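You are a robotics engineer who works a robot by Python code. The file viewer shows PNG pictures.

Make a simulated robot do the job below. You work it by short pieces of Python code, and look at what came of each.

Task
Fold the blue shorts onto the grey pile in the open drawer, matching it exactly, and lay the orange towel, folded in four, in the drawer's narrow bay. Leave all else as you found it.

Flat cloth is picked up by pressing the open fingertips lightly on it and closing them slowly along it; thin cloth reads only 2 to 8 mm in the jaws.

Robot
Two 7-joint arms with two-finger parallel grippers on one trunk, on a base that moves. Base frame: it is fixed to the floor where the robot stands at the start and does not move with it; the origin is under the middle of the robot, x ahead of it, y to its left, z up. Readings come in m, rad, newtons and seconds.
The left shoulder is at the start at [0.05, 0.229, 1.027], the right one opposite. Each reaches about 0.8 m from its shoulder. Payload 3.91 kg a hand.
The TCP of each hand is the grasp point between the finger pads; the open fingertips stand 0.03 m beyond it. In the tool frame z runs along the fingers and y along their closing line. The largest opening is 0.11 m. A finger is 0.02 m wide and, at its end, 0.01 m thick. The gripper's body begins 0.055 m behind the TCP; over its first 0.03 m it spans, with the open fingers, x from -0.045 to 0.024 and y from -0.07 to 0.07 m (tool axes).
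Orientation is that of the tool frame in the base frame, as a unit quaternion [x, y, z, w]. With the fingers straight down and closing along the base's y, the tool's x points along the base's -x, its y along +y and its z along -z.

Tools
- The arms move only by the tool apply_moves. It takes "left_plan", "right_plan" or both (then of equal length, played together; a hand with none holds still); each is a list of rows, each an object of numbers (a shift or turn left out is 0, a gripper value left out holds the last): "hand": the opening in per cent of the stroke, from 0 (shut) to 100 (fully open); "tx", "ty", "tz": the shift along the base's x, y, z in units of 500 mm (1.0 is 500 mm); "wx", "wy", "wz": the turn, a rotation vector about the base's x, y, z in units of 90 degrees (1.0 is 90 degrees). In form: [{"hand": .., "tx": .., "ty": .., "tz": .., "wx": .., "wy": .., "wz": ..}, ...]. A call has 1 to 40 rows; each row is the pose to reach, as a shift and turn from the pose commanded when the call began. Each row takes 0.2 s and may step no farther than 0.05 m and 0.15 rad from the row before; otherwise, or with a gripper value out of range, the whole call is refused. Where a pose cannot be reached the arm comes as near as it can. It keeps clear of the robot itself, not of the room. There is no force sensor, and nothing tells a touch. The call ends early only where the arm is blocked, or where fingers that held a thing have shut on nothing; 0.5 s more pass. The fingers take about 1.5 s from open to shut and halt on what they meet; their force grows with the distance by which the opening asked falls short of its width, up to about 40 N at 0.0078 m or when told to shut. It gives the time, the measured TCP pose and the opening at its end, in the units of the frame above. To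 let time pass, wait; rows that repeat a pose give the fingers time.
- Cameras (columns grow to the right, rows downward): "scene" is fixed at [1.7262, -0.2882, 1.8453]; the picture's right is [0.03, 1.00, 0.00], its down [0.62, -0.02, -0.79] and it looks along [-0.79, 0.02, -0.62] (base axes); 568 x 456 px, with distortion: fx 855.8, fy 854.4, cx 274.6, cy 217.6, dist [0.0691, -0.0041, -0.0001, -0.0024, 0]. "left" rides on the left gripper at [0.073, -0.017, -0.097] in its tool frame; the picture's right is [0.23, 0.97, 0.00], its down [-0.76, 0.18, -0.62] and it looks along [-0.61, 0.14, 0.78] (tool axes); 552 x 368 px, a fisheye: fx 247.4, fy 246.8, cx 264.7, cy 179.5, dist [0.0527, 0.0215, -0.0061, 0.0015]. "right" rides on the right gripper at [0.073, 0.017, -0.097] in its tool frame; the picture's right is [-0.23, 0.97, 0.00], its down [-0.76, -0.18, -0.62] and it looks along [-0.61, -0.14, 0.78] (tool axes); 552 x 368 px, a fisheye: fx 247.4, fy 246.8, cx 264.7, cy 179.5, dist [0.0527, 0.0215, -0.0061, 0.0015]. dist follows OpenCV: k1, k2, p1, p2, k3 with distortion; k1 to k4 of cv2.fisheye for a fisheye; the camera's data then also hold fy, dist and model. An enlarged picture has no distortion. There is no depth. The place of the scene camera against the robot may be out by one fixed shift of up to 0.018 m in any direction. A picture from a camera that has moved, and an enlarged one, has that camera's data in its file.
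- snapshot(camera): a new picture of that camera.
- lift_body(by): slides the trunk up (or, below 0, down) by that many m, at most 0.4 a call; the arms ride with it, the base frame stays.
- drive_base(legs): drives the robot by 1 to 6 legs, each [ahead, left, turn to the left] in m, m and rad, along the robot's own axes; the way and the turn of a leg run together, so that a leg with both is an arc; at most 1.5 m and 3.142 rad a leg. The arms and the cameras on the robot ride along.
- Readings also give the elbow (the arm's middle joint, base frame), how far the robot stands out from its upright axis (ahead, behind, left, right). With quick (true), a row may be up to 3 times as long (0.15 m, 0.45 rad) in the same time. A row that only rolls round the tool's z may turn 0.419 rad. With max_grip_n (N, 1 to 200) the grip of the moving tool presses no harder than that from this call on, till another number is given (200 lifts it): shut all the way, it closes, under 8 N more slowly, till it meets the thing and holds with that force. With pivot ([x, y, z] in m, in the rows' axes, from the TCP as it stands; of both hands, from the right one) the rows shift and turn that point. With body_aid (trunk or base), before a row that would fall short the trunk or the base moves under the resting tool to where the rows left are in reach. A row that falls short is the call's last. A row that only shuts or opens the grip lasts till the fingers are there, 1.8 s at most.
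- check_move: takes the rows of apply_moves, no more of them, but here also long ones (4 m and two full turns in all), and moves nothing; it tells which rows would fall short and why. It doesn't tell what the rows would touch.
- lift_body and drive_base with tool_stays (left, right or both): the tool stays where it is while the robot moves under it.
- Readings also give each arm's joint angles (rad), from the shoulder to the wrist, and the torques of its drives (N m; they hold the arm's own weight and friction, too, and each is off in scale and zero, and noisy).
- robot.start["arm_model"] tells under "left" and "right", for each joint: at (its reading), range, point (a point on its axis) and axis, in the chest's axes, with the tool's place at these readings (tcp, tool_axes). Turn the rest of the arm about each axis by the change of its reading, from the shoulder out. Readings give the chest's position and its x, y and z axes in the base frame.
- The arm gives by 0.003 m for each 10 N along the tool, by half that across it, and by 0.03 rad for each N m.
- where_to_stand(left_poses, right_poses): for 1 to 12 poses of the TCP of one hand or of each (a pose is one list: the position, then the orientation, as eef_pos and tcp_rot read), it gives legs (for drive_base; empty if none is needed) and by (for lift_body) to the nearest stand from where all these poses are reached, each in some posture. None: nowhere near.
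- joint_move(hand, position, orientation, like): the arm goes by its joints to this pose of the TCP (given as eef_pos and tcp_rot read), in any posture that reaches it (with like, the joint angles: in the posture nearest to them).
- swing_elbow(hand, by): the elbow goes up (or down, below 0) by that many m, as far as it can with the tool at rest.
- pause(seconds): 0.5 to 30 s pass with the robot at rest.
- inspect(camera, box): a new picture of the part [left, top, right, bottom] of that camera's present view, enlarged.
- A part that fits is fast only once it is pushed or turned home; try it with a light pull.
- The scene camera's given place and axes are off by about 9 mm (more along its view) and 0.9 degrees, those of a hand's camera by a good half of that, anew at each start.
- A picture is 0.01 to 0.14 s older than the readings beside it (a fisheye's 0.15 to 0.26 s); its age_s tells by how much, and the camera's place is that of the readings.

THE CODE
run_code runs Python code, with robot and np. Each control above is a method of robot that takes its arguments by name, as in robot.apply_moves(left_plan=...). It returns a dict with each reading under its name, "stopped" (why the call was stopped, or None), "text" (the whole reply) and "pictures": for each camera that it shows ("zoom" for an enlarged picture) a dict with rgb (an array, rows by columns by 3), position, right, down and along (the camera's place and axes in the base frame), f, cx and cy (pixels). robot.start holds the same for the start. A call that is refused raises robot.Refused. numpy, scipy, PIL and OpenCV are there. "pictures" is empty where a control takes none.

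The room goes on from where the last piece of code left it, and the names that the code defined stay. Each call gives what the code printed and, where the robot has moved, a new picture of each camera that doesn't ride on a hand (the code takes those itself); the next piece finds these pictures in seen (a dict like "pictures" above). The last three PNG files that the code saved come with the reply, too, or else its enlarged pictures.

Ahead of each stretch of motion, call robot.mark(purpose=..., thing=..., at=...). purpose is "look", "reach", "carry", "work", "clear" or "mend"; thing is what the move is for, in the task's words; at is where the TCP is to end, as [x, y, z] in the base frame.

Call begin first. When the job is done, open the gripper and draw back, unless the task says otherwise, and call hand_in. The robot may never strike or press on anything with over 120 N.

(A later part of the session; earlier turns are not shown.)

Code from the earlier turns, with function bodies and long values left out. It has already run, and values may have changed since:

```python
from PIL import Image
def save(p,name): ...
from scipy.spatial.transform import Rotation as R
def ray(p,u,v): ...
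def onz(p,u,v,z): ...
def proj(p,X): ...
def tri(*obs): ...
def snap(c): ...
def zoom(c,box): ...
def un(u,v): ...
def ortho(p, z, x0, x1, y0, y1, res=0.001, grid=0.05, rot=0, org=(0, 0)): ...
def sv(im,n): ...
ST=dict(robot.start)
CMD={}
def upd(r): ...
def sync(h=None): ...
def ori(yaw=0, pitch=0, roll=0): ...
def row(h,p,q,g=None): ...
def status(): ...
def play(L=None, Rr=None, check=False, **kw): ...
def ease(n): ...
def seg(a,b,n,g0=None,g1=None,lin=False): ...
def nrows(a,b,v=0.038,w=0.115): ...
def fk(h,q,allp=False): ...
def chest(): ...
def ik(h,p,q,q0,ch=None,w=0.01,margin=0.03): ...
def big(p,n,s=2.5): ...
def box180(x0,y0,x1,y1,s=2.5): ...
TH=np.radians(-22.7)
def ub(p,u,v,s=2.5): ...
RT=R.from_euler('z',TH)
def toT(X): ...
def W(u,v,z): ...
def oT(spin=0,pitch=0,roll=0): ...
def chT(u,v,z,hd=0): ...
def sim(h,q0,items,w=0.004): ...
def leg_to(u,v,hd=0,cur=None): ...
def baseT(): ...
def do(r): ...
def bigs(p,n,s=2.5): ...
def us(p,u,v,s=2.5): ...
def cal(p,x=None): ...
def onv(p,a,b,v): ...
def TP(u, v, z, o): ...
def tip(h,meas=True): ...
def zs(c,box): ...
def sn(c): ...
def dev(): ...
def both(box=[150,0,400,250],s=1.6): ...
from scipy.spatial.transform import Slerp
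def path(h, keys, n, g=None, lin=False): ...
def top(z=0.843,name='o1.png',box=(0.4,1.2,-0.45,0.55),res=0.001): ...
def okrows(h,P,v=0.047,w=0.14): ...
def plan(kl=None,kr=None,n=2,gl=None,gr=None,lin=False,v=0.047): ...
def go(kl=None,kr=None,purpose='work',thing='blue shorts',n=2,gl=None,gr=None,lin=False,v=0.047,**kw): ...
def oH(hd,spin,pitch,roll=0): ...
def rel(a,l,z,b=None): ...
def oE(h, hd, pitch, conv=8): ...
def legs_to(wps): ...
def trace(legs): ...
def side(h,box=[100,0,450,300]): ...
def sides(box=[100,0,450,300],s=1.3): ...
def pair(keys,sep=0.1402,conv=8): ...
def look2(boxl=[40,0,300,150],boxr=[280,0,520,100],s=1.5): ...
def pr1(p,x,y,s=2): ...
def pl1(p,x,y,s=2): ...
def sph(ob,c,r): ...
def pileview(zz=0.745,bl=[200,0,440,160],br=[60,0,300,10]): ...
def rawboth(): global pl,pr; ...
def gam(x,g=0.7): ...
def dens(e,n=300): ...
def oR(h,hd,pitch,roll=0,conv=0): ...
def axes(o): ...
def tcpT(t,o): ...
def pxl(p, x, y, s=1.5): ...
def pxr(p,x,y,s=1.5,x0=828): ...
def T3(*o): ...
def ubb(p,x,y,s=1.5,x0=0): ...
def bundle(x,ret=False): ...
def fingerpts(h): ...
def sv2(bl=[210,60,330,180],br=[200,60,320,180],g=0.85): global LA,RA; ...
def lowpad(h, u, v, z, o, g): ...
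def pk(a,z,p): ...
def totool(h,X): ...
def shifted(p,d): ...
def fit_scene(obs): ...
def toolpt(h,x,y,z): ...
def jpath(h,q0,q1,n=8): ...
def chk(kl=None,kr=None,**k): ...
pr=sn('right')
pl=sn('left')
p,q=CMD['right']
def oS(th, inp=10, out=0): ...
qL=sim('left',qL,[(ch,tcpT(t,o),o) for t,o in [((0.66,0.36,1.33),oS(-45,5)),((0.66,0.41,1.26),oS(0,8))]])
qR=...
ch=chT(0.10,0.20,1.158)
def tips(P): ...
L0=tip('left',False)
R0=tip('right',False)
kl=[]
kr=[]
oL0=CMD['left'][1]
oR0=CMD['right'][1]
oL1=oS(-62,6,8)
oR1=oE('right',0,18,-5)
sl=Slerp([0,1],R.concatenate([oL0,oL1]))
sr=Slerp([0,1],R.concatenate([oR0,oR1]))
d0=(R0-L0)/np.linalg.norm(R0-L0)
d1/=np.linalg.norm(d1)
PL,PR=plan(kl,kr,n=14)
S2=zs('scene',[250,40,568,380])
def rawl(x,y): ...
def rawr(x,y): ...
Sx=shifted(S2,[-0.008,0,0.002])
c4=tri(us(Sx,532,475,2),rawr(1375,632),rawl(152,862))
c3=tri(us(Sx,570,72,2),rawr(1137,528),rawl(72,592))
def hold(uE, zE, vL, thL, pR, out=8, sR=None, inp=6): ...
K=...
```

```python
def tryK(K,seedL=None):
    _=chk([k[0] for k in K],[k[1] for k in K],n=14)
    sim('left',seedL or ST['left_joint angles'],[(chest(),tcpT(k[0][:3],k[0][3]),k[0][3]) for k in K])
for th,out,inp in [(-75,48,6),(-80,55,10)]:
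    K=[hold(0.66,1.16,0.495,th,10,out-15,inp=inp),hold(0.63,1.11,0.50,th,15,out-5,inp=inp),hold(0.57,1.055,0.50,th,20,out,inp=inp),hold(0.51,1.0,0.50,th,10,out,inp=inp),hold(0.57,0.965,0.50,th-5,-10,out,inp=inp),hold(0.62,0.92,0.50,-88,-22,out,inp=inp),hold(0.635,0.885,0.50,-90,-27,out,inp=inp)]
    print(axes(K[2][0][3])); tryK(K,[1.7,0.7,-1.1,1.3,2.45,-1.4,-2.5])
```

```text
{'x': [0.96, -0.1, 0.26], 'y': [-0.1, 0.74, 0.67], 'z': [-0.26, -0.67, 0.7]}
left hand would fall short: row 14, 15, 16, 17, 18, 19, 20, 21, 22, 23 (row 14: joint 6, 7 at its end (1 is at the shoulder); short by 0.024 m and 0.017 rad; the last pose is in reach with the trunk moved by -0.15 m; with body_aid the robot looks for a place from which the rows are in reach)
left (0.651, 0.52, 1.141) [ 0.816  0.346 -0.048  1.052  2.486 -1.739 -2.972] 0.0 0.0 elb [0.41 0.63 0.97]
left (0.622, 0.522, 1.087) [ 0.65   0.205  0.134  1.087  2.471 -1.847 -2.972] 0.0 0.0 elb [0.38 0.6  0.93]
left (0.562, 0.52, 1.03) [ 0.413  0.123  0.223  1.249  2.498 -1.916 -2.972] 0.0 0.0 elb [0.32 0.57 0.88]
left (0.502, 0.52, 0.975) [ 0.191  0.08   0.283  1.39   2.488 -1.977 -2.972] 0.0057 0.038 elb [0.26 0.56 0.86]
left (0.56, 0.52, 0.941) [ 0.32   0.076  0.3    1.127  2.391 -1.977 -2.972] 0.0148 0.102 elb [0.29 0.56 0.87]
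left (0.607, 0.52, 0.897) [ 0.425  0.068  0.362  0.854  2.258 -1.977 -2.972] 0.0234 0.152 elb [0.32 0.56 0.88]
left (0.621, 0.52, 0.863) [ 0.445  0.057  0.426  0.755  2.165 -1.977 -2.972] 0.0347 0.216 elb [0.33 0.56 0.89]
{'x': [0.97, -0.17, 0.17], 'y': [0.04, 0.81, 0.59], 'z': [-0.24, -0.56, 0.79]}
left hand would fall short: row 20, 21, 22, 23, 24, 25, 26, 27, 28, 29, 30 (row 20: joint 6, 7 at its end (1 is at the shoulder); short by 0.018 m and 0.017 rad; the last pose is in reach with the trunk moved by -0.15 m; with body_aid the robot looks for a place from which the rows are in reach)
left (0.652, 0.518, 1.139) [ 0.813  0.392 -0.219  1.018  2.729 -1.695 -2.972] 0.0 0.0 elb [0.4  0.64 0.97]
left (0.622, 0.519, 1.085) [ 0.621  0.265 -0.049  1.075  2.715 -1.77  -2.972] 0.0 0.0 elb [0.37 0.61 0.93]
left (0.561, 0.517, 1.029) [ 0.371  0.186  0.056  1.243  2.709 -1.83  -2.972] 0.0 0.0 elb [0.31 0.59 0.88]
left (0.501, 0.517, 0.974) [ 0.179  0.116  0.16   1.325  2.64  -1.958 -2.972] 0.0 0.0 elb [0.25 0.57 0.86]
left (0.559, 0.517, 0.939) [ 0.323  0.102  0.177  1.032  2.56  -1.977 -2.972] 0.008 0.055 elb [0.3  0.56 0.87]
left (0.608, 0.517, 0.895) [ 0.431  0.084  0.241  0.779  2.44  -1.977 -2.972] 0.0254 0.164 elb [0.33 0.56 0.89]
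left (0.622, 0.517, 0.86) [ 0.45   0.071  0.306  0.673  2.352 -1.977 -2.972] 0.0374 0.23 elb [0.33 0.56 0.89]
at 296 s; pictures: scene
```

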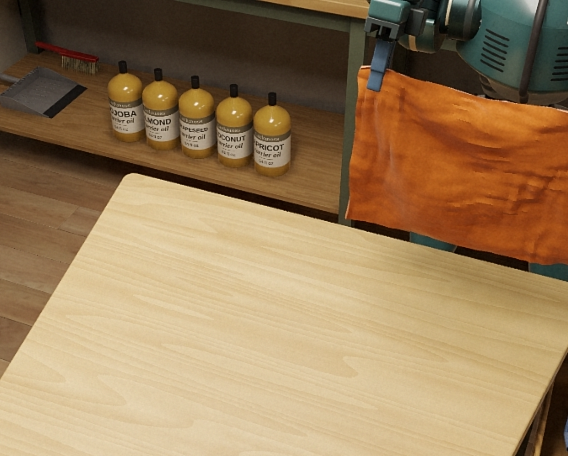

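```python
for th,out,inp in [(-70,-35,6),(-75,-45,6)]:
    K=[hold(0.66,1.16,0.495,th,10,out+15,inp=inp),hold(0.63,1.11,0.50,th,15,out+5,inp=inp),hold(0.57,1.055,0.50,th,20,out,inp=inp),hold(0.51,1.0,0.50,th,10,out,inp=inp),hold(0.57,0.965,0.50,th-5,-10,out,inp=inp),hold(0.62,0.92,0.50,-88,-22,out,inp=inp),hold(0.635,0.885,0.50,-90,-27,out,inp=inp)]
    print(axes(K[2][0][3])); tryK(K)
```

```text
{'x': [0.93, -0.1, 0.34], 'y': [-0.34, -0.57, 0.75], 'z': [0.12, -0.81, -0.57]}
every row is in reach
left (0.644, 0.523, 1.165) [ 1.058  0.715 -0.36   1.376  2.049 -1.645 -2.827] 0.0 0.0 elb [0.4  0.73 1.06]
left (0.612, 0.526, 1.12) [ 0.909  0.838 -0.353  1.618  1.971 -1.578 -2.783] 0.0 0.0 elb [0.36 0.76 1.04]
left (0.551, 0.524, 1.067) [ 0.591  0.998 -0.232  1.928  1.955 -1.441 -2.762] 0.0 0.0 elb [0.29 0.79 1.03]
left (0.491, 0.524, 1.012) [ 0.12   1.015  0.061  2.139  1.916 -1.369 -2.834] 0.0 0.0 elb [0.22 0.79 1.  ]
left (0.553, 0.524, 0.978) [ 0.385  0.868 -0.183  1.858  1.819 -1.477 -2.869] 0.0 0.0 elb [0.27 0.76 0.98]
left (0.606, 0.524, 0.937) [ 0.607  0.714 -0.357  1.481  1.772 -1.632 -2.867] 0.0 0.0 elb [0.33 0.73 0.97]
left (0.622, 0.524, 0.902) [ 0.636  0.658 -0.404  1.33   1.734 -1.635 -2.952] 0.0 0.0 elb [0.34 0.71 0.97]
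{'x': [0.96, -0.1, 0.26], 'y': [-0.25, -0.7, 0.66], 'z': [0.11, -0.7, -0.7]}
every row is in reach
left (0.643, 0.521, 1.171) [ 1.16   0.727 -0.44   1.392  1.959 -1.703 -2.69 ] 0.0 0.0 elb [0.4  0.73 1.08]
left (0.612, 0.523, 1.125) [ 1.036  0.841 -0.453  1.631  1.881 -1.654 -2.635] 0.0 0.0 elb [0.37 0.75 1.06]
left (0.551, 0.521, 1.072) [ 0.773  1.02  -0.382  1.951  1.872 -1.516 -2.586] 0.0 0.0 elb [0.31 0.79 1.05]
left (0.491, 0.521, 1.017) [ 0.33   1.202 -0.179  2.184  1.893 -1.301 -2.661] 0.0 0.0 elb [0.24 0.82 1.06]
left (0.553, 0.521, 0.983) [ 0.562  0.977 -0.393  1.9    1.78  -1.458 -2.701] 0.0 0.0 elb [0.29 0.78 1.02]
left (0.605, 0.521, 0.941) [ 0.709  0.801 -0.527  1.568  1.724 -1.573 -2.774] 0.0 0.0 elb [0.34 0.74 1.  ]
left (0.621, 0.521, 0.906) [ 0.721  0.739 -0.57   1.428  1.689 -1.572 -2.854] 0.0 0.0 elb [0.35 0.73 0.99]
at 296 s; pictures: scene
```

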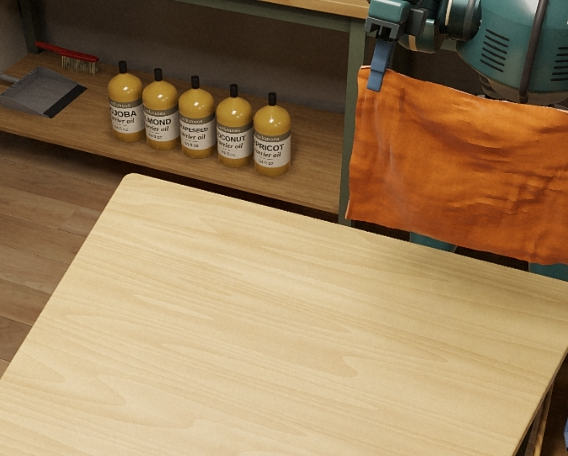

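```python
def hold2(u,z,vL,thL,pR,out,dz=0.014,du=0.0,sep=0.326):
    # right fingertip at (u,z); left fingertip at (u+du,z+dz)
    return (u+du,vL,z+dz,oS(thL,6,out)),(u,vL-sep,z,oE('right',0,pR,-5))
K=[hold2(0.665,1.15,0.485,-66,12,-15),hold2(0.668,1.095,0.50,-68,5,-28),hold2(0.635,1.068,0.50,-68,12,-32),hold2(0.595,1.035,0.50,-68,20,-35)]
r=go([k[0] for k in K],[k[1] for k in K],purpose='work',thing='orange towel',n=16)
status(); S2=zs('scene',[300,100,568,380]); bigs(S2,'o1.png',2); rawboth()
```

```text
left [0.7472 0.2561 1.0652] cmd [0.7475 0.2558 1.0659] rot err 0.004 gap 0.0028 q [0.721, 0.93, -0.339, 1.784, 1.913, -1.456, -2.838] elbow [0.5931, 0.591, 1.0271]
right [ 0.6069 -0.0623  1.0631] cmd [ 0.6076 -0.0627  1.0631] rot err 0.008 gap 0.003 q [1.936, 0.62, -1.714, 1.965, 1.517, -1.525, -0.218] elbow [0.357, -0.2499, 1.2491]
base [0.2377, 0.2242, -0.392] chest [0.2351, 0.2275, 1.1575] out [0.54, 0.3, 0.55, 0.46] t 299.3
at 301 s; pictures: scene, o1.png, both.png
```

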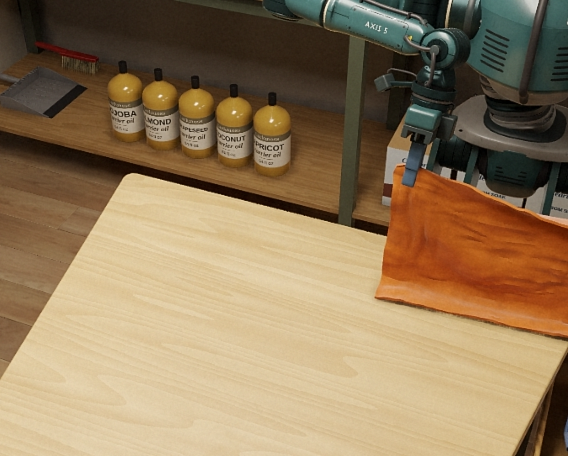

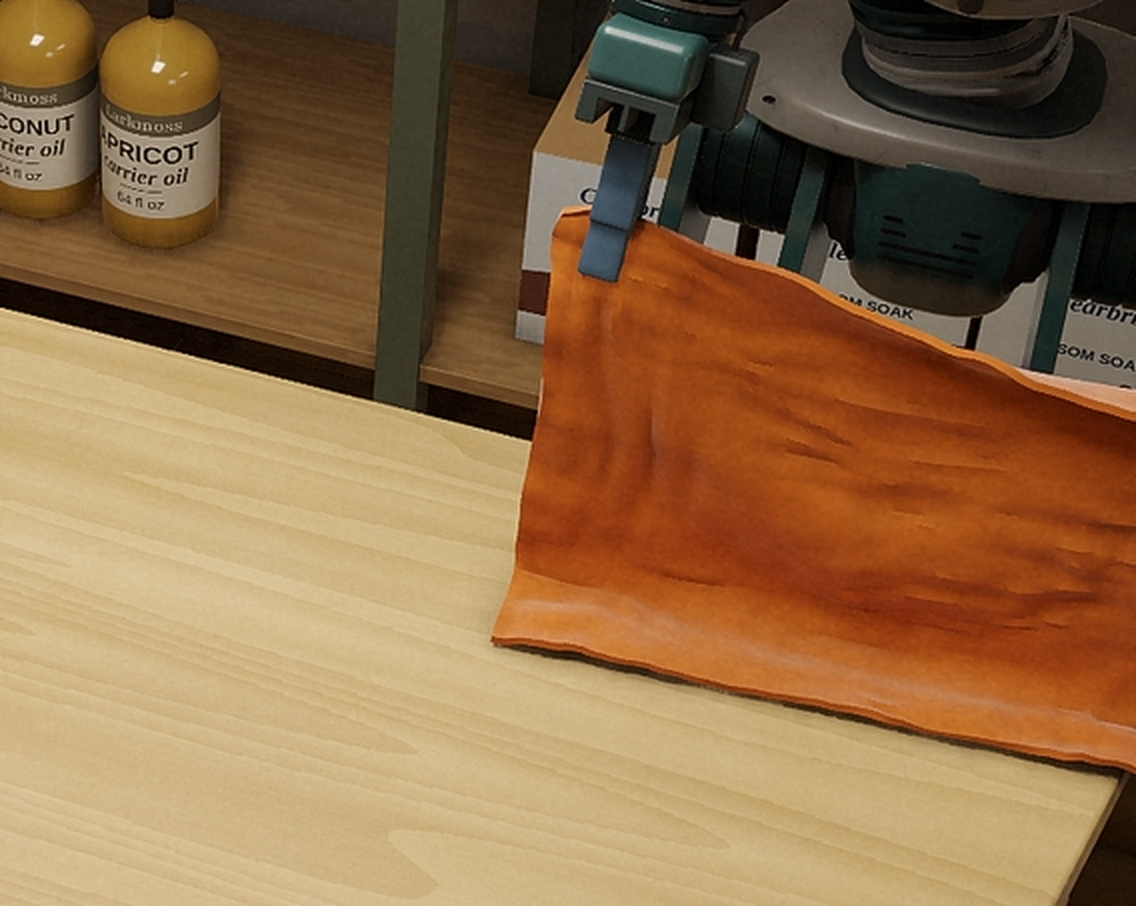

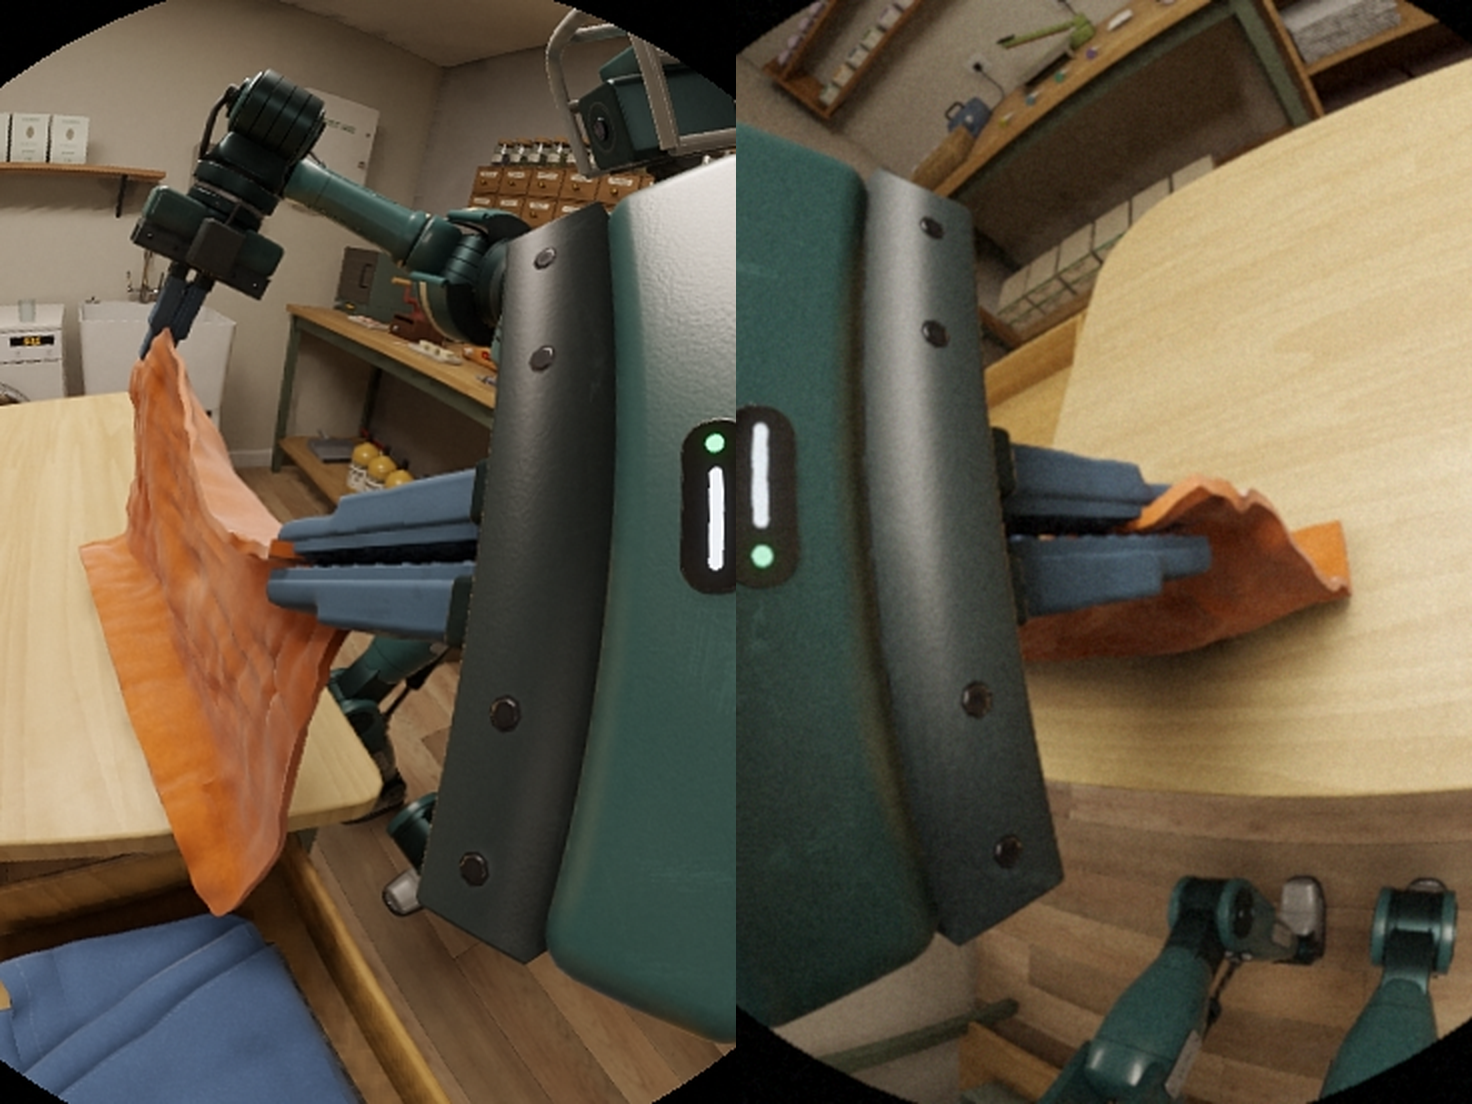

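```python
print('C4 r',toT(onz(*rawr(1339,522),0.848)),'l',toT(onz(*rawl(80,546),0.848)),'s',toT(onz(*us(S2,494,637,2),0.845)))
print('edge l',[toT(onz(*rawl(*p),0.848)).round(3).tolist() for p in [(120,690),(168,830),(195,895),(222,914)]])
print('edge s',[toT(onz(*us(S2,*p,2),0.845)).round(3).tolist() for p in [(700,680),(900,722),(1120,763)]])
print('table edge',[toT(onz(*rawl(*p),0.842)).round(3).tolist() for p in [(20,843),(150,835),(330,810),(380,785),(340,710)]])
print('bend r',toT(onz(*rawr(1348,595),0.848)))
```

```text
C4 r [0.6666 0.1592 0.848 ] l [0.6547 0.1661 0.848 ] s [0.6747 0.1564 0.845 ]
edge l [[0.642, 0.358, 0.848], [0.636, 0.471, 0.848], [0.634, 0.513, 0.848], [0.624, 0.528, 0.848]]
edge s [[0.667, 0.263, 0.845], [0.66, 0.363, 0.845], [0.649, 0.469, 0.845]]
table edge [[0.723, 0.452, 0.842], [0.647, 0.468, 0.842], [0.538, 0.49, 0.842], [0.498, 0.487, 0.842], [0.492, 0.419, 0.842]]
bend r [0.6173 0.1609 0.848 ]
at 301 s; pictures: none, as the robot has not moved
```

```python
K=[hold2(0.535,0.973,0.506,-70,15,-38,du=-0.012),hold2(0.565,0.95,0.508,-76,-5,-38,dz=0.010,du=-0.012),hold2(0.603,0.92,0.509,-84,-20,-38,dz=0.006,du=-0.012),hold2(0.624,0.885,0.509,-90,-27,-38,dz=0.0,du=-0.011)]
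r=go([k[0] for k in K],[k[1] for k in K],purpose='work',thing='orange towel',n=16)
status(); S2=zs('scene',[340,180,568,380]); bigs(S2,'o1.png',2); rawboth()
```

```text
left [0.773  0.2539 0.904 ] cmd [0.7733 0.2537 0.9035] rot err 0.004 gap 0.0028 q [0.665, 0.756, -0.518, 1.381, 1.801, -1.566, -2.941] elbow [0.594, 0.548, 0.9858]
right [ 0.6599 -0.0738  0.9119] cmd [ 0.6598 -0.0748  0.9116] rot err 0.005 gap 0.003 q [1.527, 0.197, -1.794, 0.904, 1.911, -1.787, -0.894] elbow [0.4601, -0.1599, 1.14]
base [0.2376, 0.2242, -0.392] chest [0.2348, 0.2274, 1.158] out [0.65, 0.3, 0.51, 0.34] t 304.7
at 305 s; pictures: scene, o1.png, both.png
```

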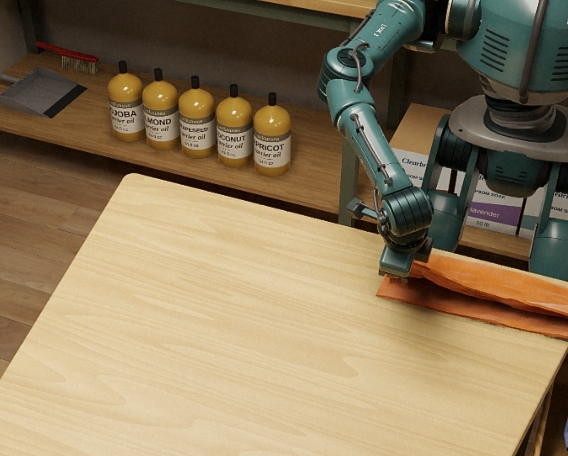

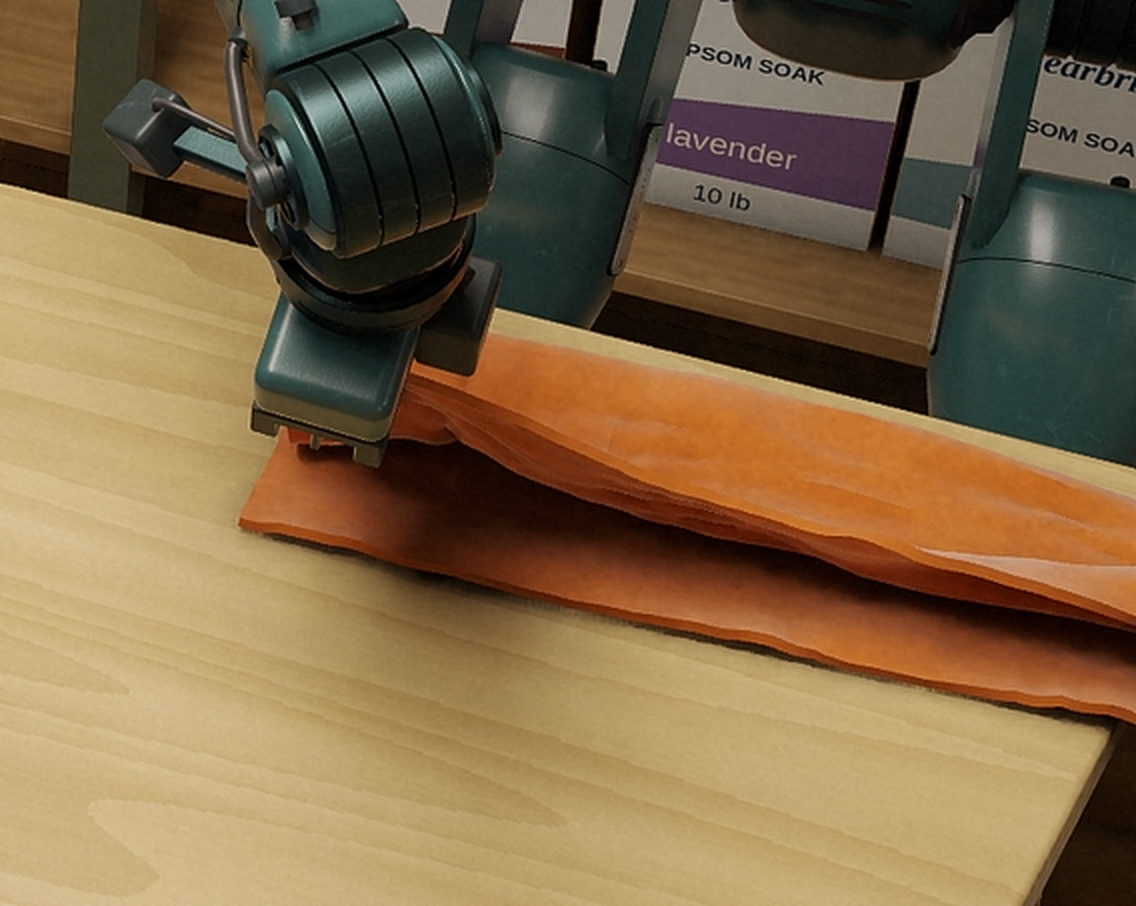

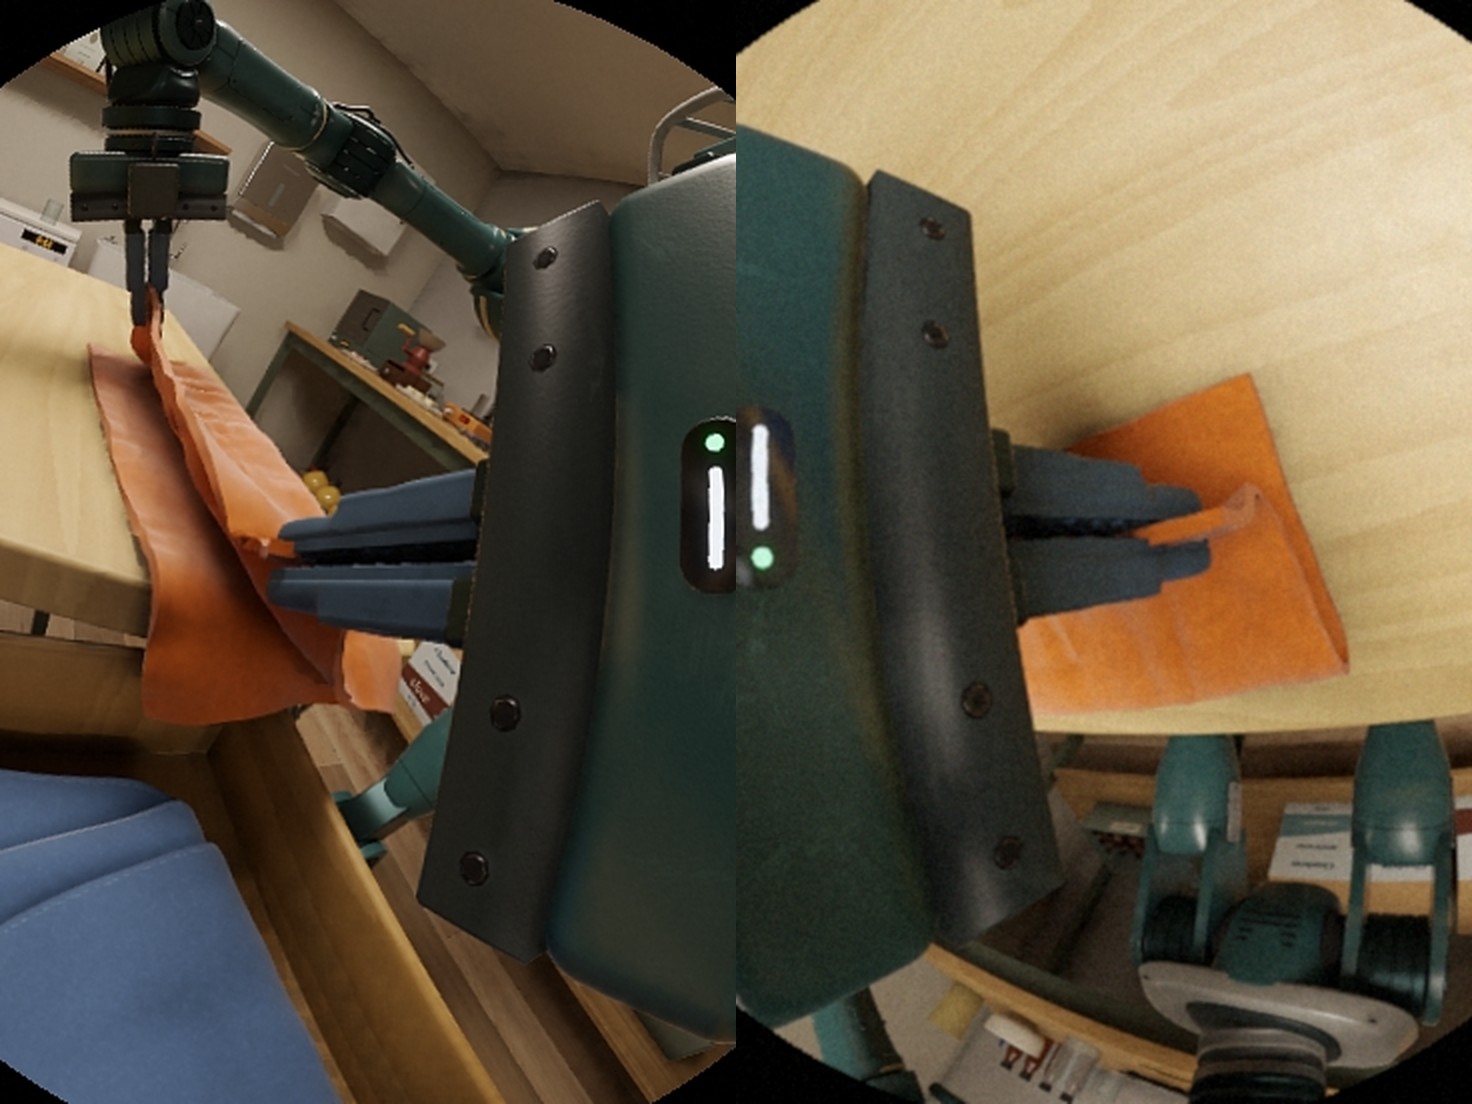

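```python
kl=[(0.619,0.510,0.858,oS(-90,6,-40))]; kr=[(0.632,0.184,0.863,oE('right',0,-26,-5))]
r=go(kl,kr,purpose='work',thing='orange towel',n=4)
dev(); status(); S2=zs('scene',[340,180,568,380]); bigs(S2,'o1.png',2); sv2([130,20,370,200],[150,0,350,200])
```

```text
left tip [0.6188 0.5101 0.8584] cmd [0.619 0.51  0.858] dev [-0.0002  0.0001  0.0004] gap 0.0028 tq [12.81, 4.67, 5.4, 2.97, 0.66, 0.13, 0.04]
right tip [0.6318 0.1847 0.8629] cmd [0.632 0.184 0.863] dev [-0.0002  0.0007 -0.0001] gap 0.003 tq [21.46, -0.25, 6.07, -0.4, 0.28, -0.5, 0.0]
left [0.7789 0.252  0.8776] cmd [0.7789 0.2518 0.8773] rot err 0.005 gap 0.0028 q [0.668, 0.724, -0.548, 1.318, 1.749, -1.555, -2.993] elbow [0.595, 0.539, 0.9811]
right [ 0.6674 -0.0761  0.8897] cmd [ 0.6671 -0.0768  0.8899] rot err 0.007 gap 0.003 q [1.484, 0.162, -1.798, 0.826, 1.88, -1.758, -0.937] elbow [0.464, -0.15, 1.1269]
base [0.2376, 0.2242, -0.392] chest [0.235, 0.2275, 1.158] out [0.66, 0.3, 0.5, 0.33] t 306.2
at 307 s; pictures: scene, o1.png, both.png
```

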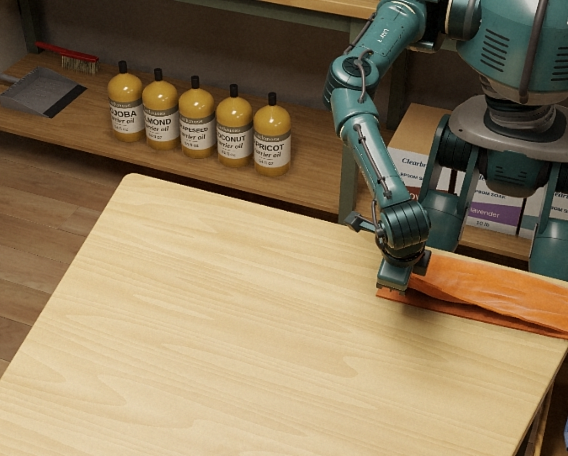

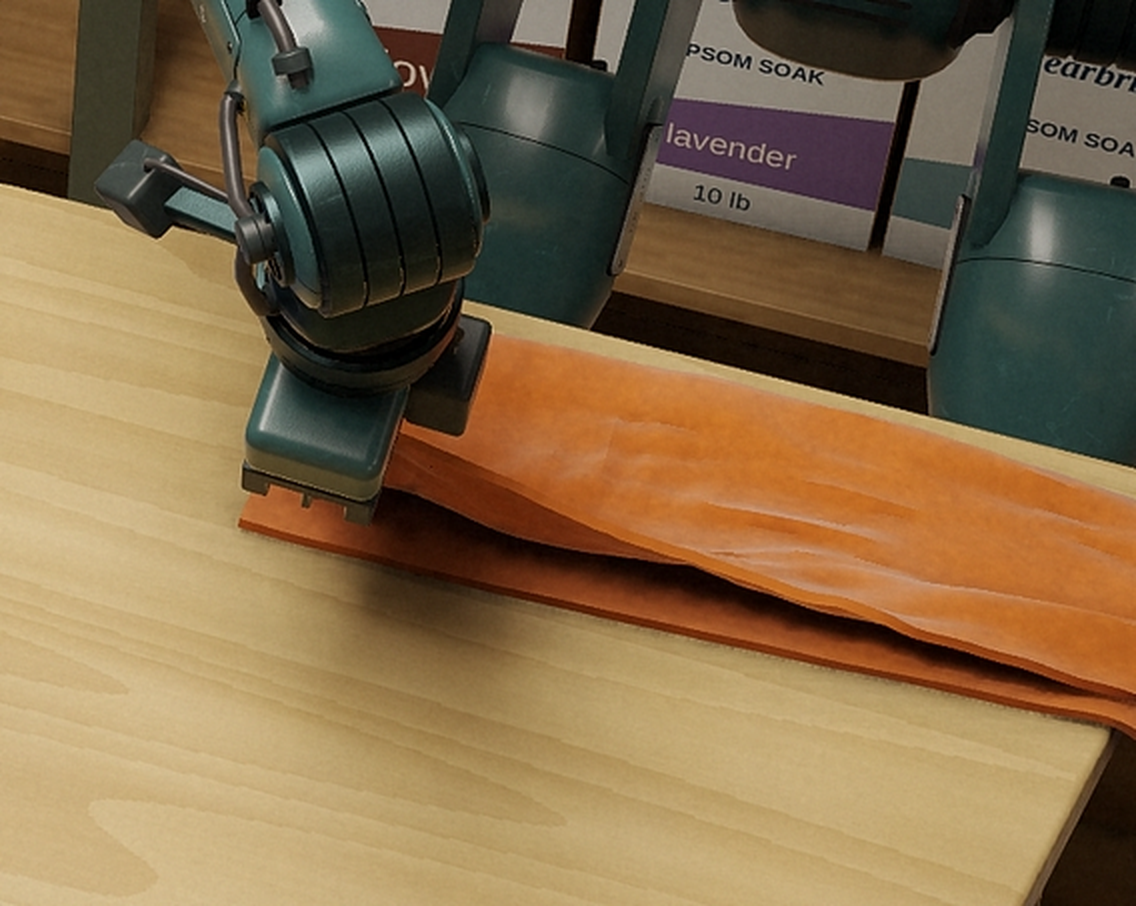

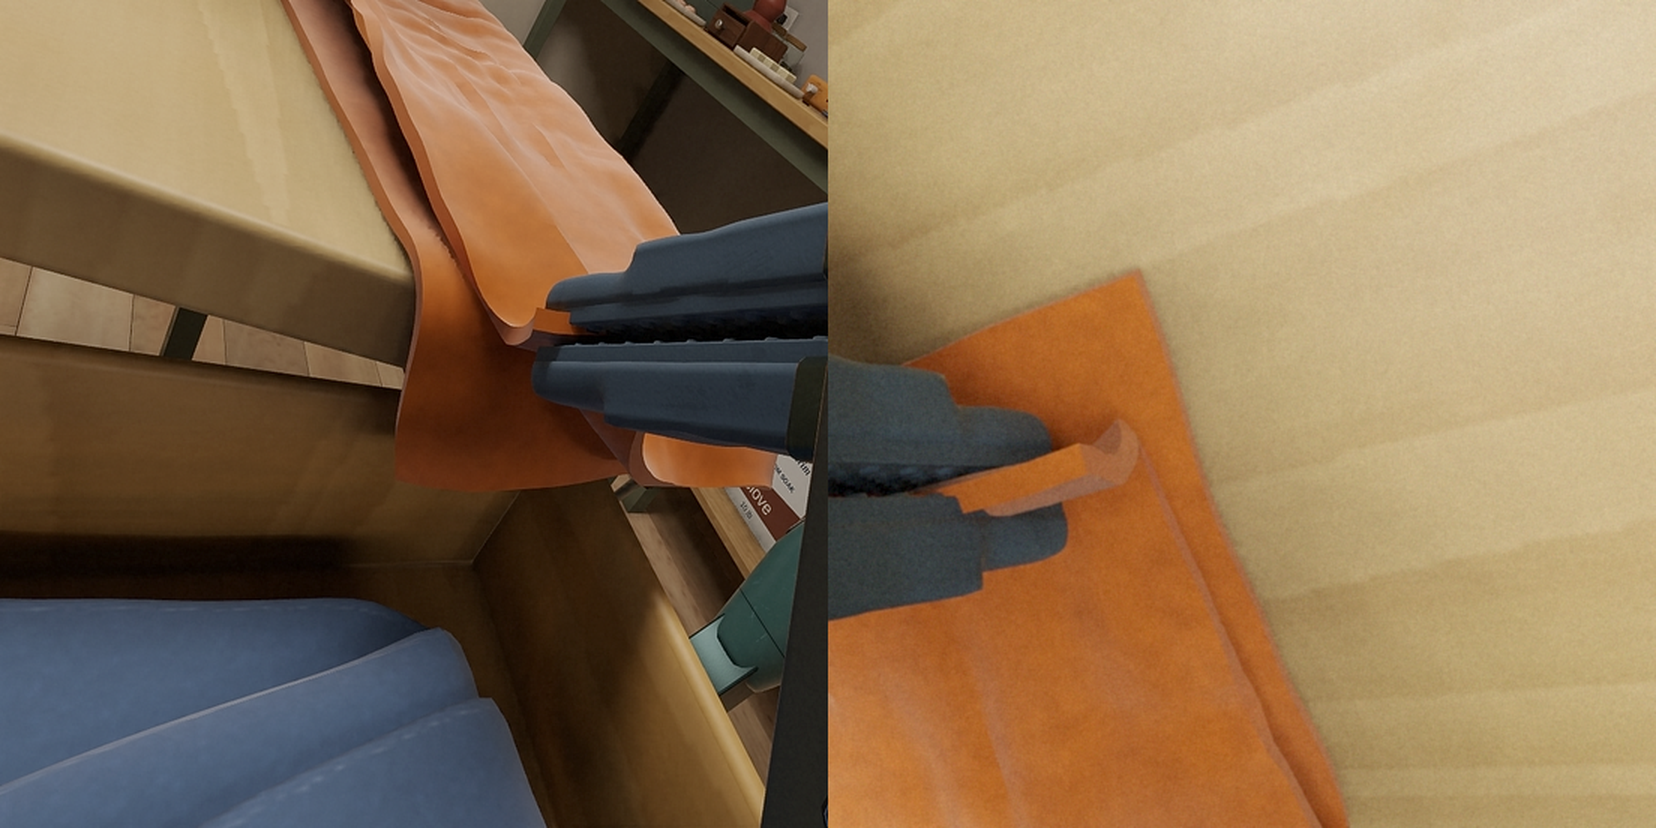

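```python
oLf=oS(-90,6,-40); oRf=oE('right',0,-26,-5)
r=go([(0.620,0.506,0.856,oLf)],[(0.633,0.180,0.866,oRf)],purpose='clear',thing='orange towel',n=3,gl=[0,0,22],gr=[0,0,22])
kl=[(0.620,0.526,0.866,oLf),(0.618,0.55,0.885,oLf),(0.61,0.565,0.91,oLf)]
kr=[(0.655,0.180,0.866,oE('right',0,-19,-5)),(0.682,0.180,0.868,oE('right',0,-10,-3)),(0.685,0.18,0.92,oE('right',0,0,0))]
r=go(kl,kr,purpose='clear',thing='orange towel',n=10,gl=[22,25,30],gr=22)
status(); S2=zs('scene',[340,180,568,380]); bigs(S2,'o1.png',2); rawboth()
```

```text
left [0.7919 0.3064 0.929 ] cmd [0.7918 0.306  0.9293] rot err 0.001 gap 0.0328 q [0.675, 0.805, -0.407, 1.335, 1.785, -1.712, -2.976] elbow [0.594, 0.5619, 0.998]
right [ 0.7015 -0.0974  0.9496] cmd [ 0.7014 -0.0983  0.95  ] rot err 0.003 gap 0.0239 q [1.655, 0.391, -1.777, 1.251, 1.702, -1.429, -0.73] elbow [0.4239, -0.2089, 1.1789]
base [0.2376, 0.2242, -0.392] chest [0.235, 0.2276, 1.1587] out [0.61, 0.3, 0.52, 0.4] t 310.1
at 310 s; pictures: scene, o1.png, both.png
```

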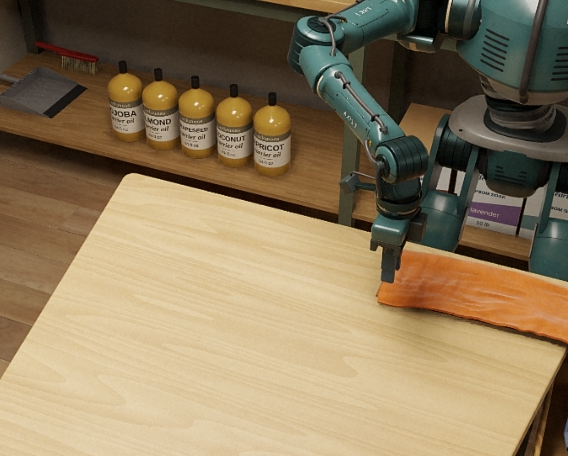

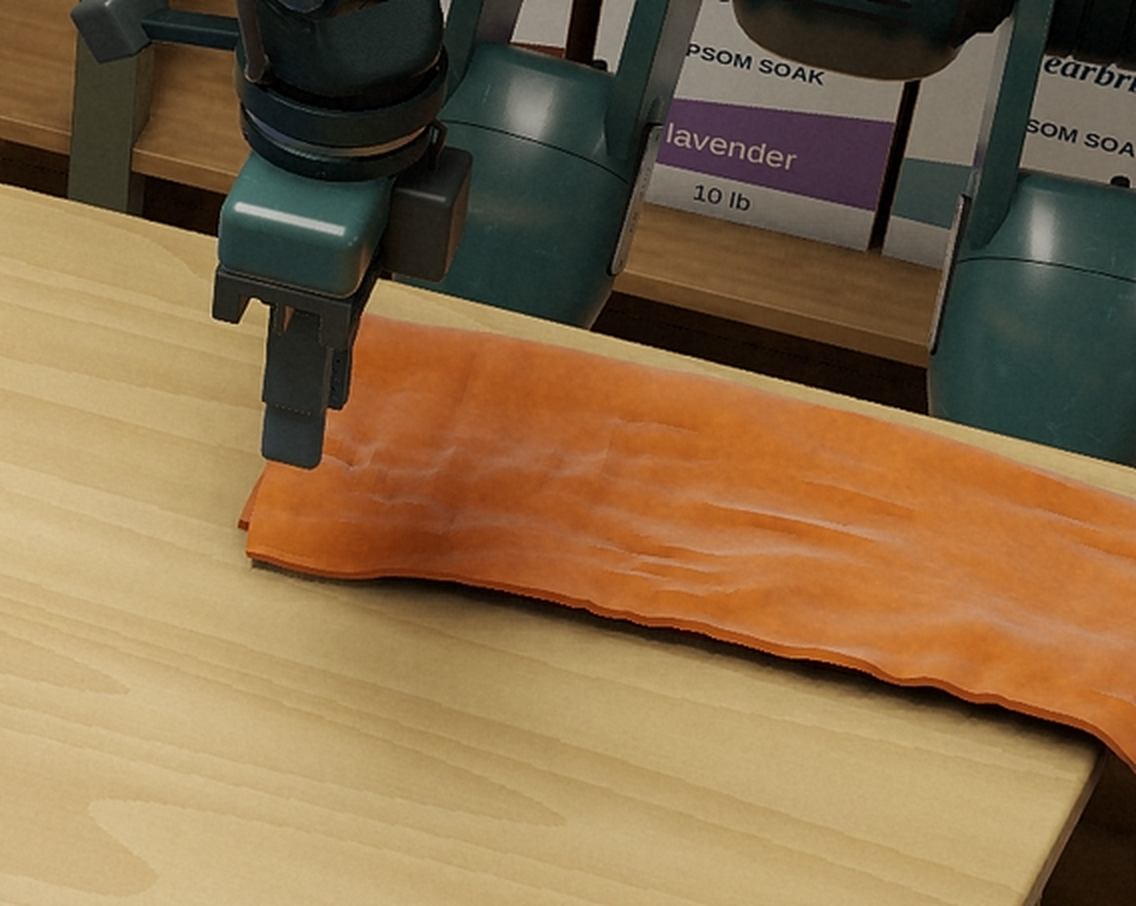

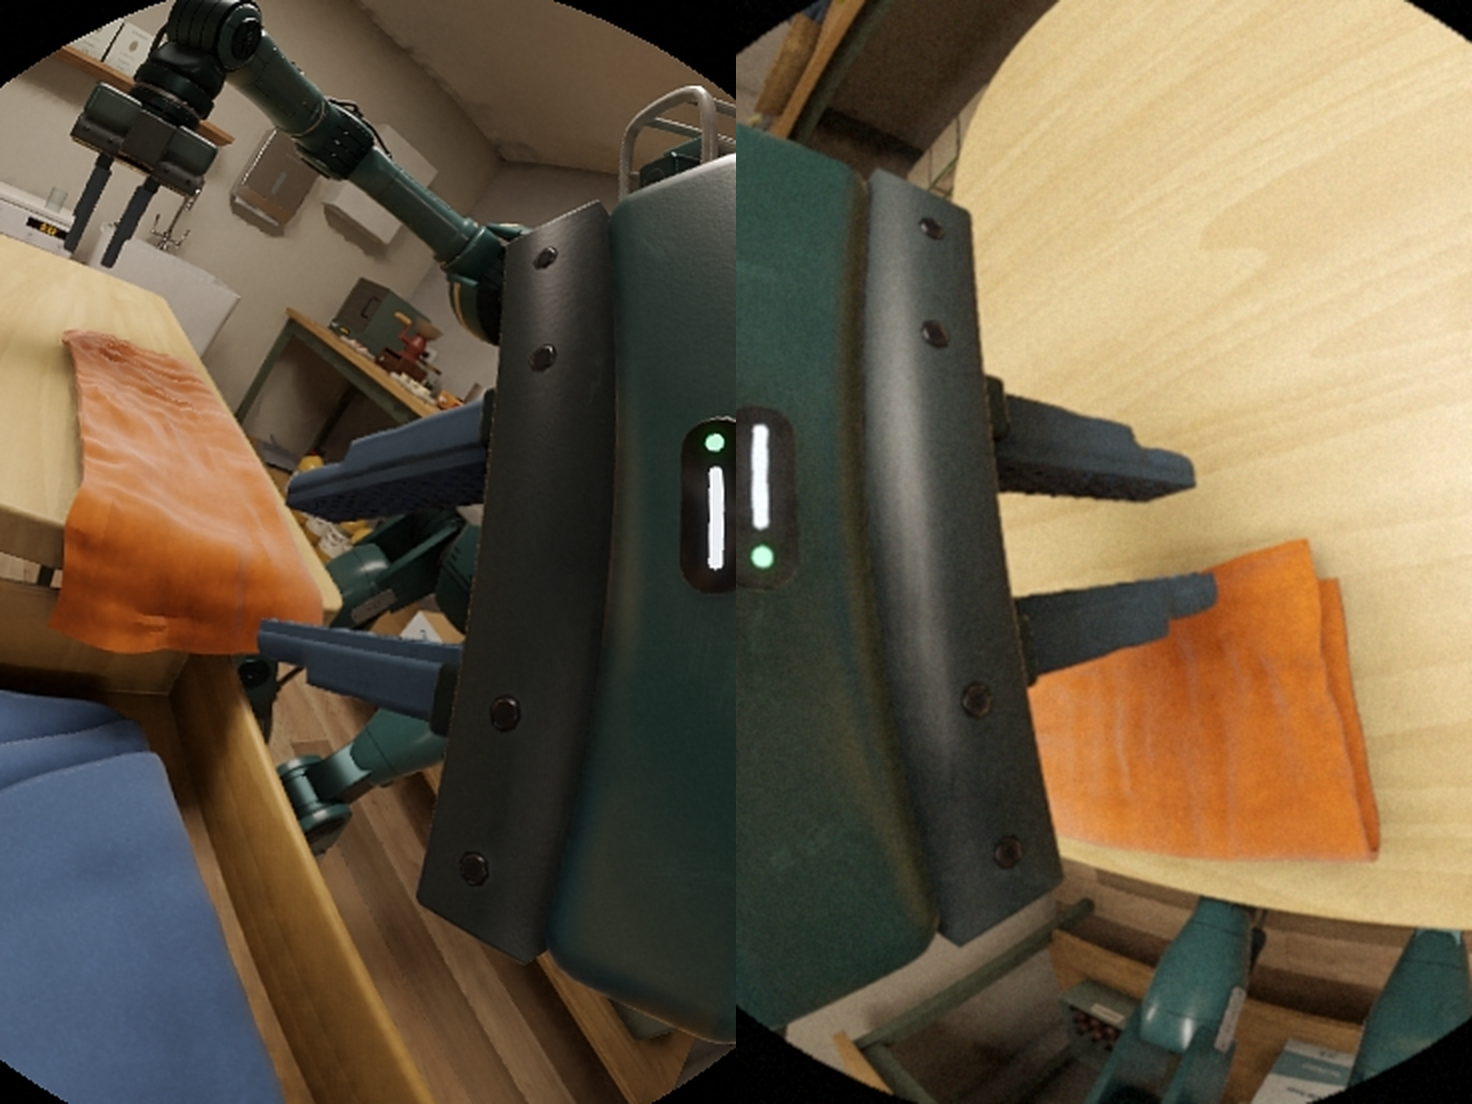

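```python
RA=zs('right',[230,20,460,220]); LA=zs('left',[190,0,400,190])
a=ortho(RA,0.850,0.47,0.75,0.1,0.38,rot=TH,res=0.0005); b=ortho(S2,0.846,0.47,0.75,0.1,0.55,rot=TH,res=0.0005)
sv(np.concatenate([b,a],1),'o1.png')
Image.fromarray(np.rot90(gam(LA['rgb'],0.8),1)).resize((1104,1104),Image.LANCZOS).save('o2.png')
print('top corner',toT(onz(*rawr(1307,541),0.85)),'low',toT(onz(*rawr(1338,579),0.848)),'fold',toT(onz(*rawr(1378,858),0.85)))
```

```text
top corner [0.6771 0.1688 0.85  ] low [0.6596 0.1598 0.848 ] fold [0.5387 0.1576 0.85  ]
at 310 s; pictures: o1.png, o2.png
```

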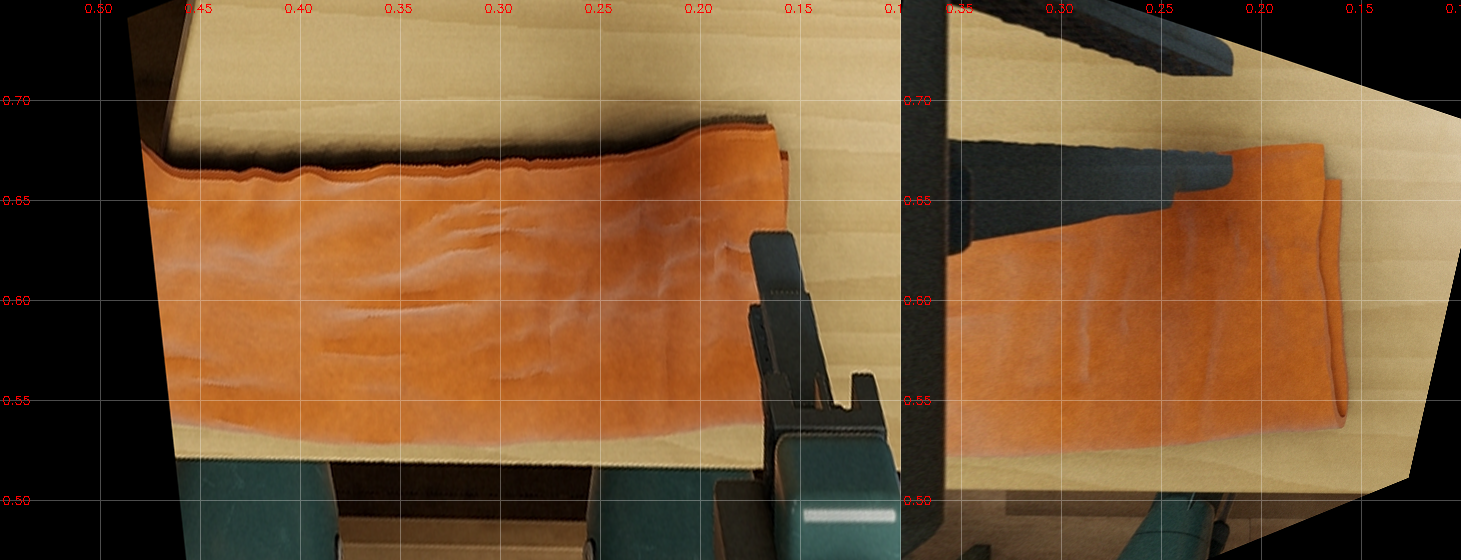

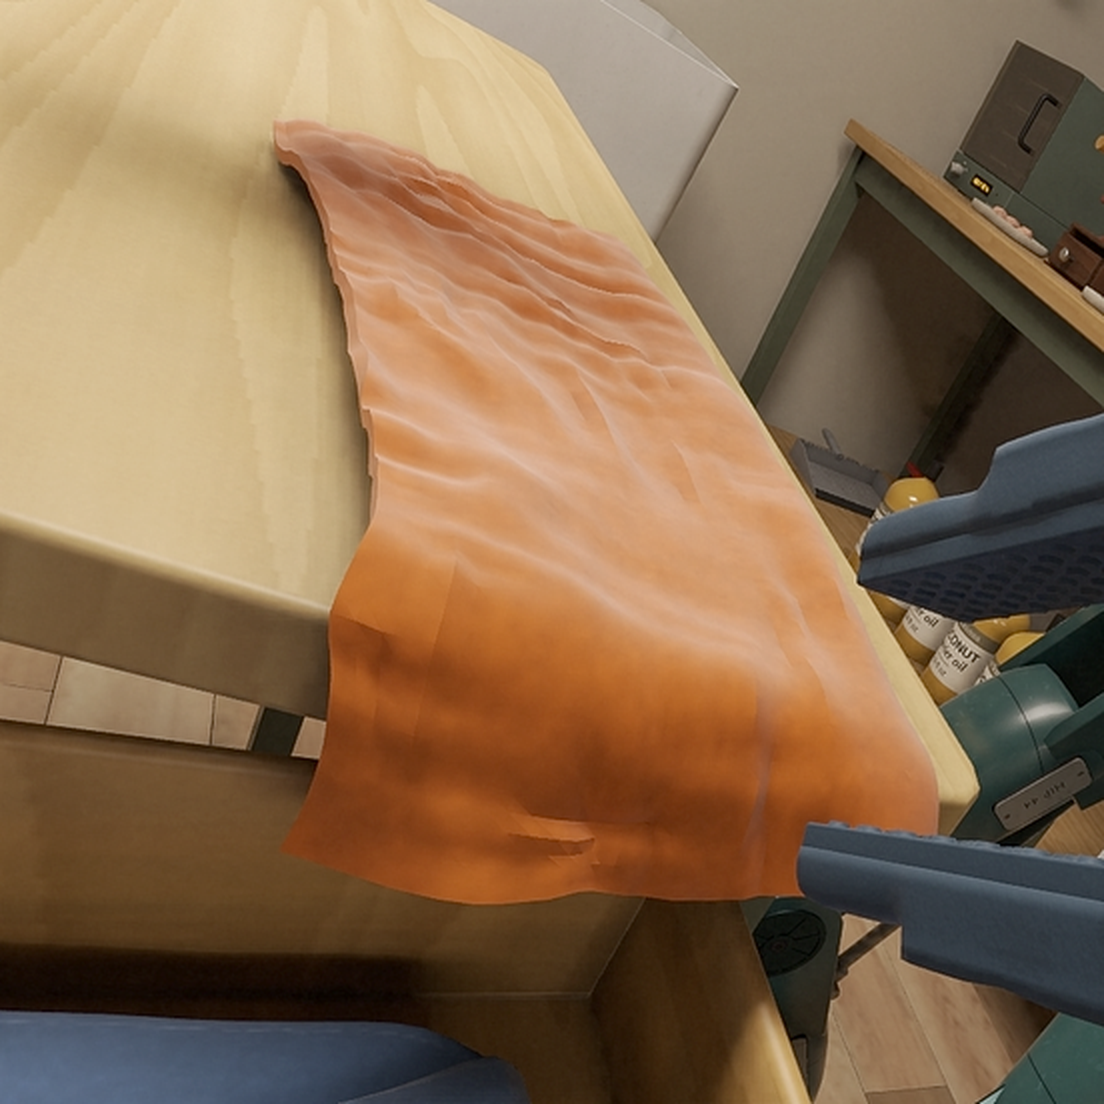

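```python
oRv=oE('right',0,0,0); oLt=oS(-90,0,-48); print(axes(oLt))
kl=[(0.59,0.48,0.905,oS(-90,3,-45)),lowpad('left',0.575,0.425,0.866,oLt,0.03)]
kr=[(0.62,0.215,0.90,oRv),(0.595,0.225,0.860,oRv)]
r=go(kl,kr,purpose='reach',thing='orange towel',n=6,gl=27,gr=45)
dev(); sv2([160,40,340,220],[170,40,350,220]); S2=zs('scene',[340,180,568,380]); bigs(S2,'o1.png',2)
```

```text
{'x': [1.0, 0.0, 0.0], 'y': [-0.0, -0.74, 0.67], 'z': [0.0, -0.67, -0.74]}
left tip [0.5746 0.4131 0.8765] cmd [0.575  0.4139 0.876 ] dev [-0.0004 -0.0008  0.0005] gap 0.0298 tq [10.75, 3.22, 4.99, 2.97, 0.45, 0.57, -0.11]
right tip [0.5941 0.2254 0.8598] cmd [0.595 0.225 0.86 ] dev [-0.0009  0.0004 -0.0002] gap 0.0499 tq [18.72, 0.58, 9.03, 0.34, 0.09, 0.13, -0.01]
at 312 s; pictures: scene, both.png, o1.png
```

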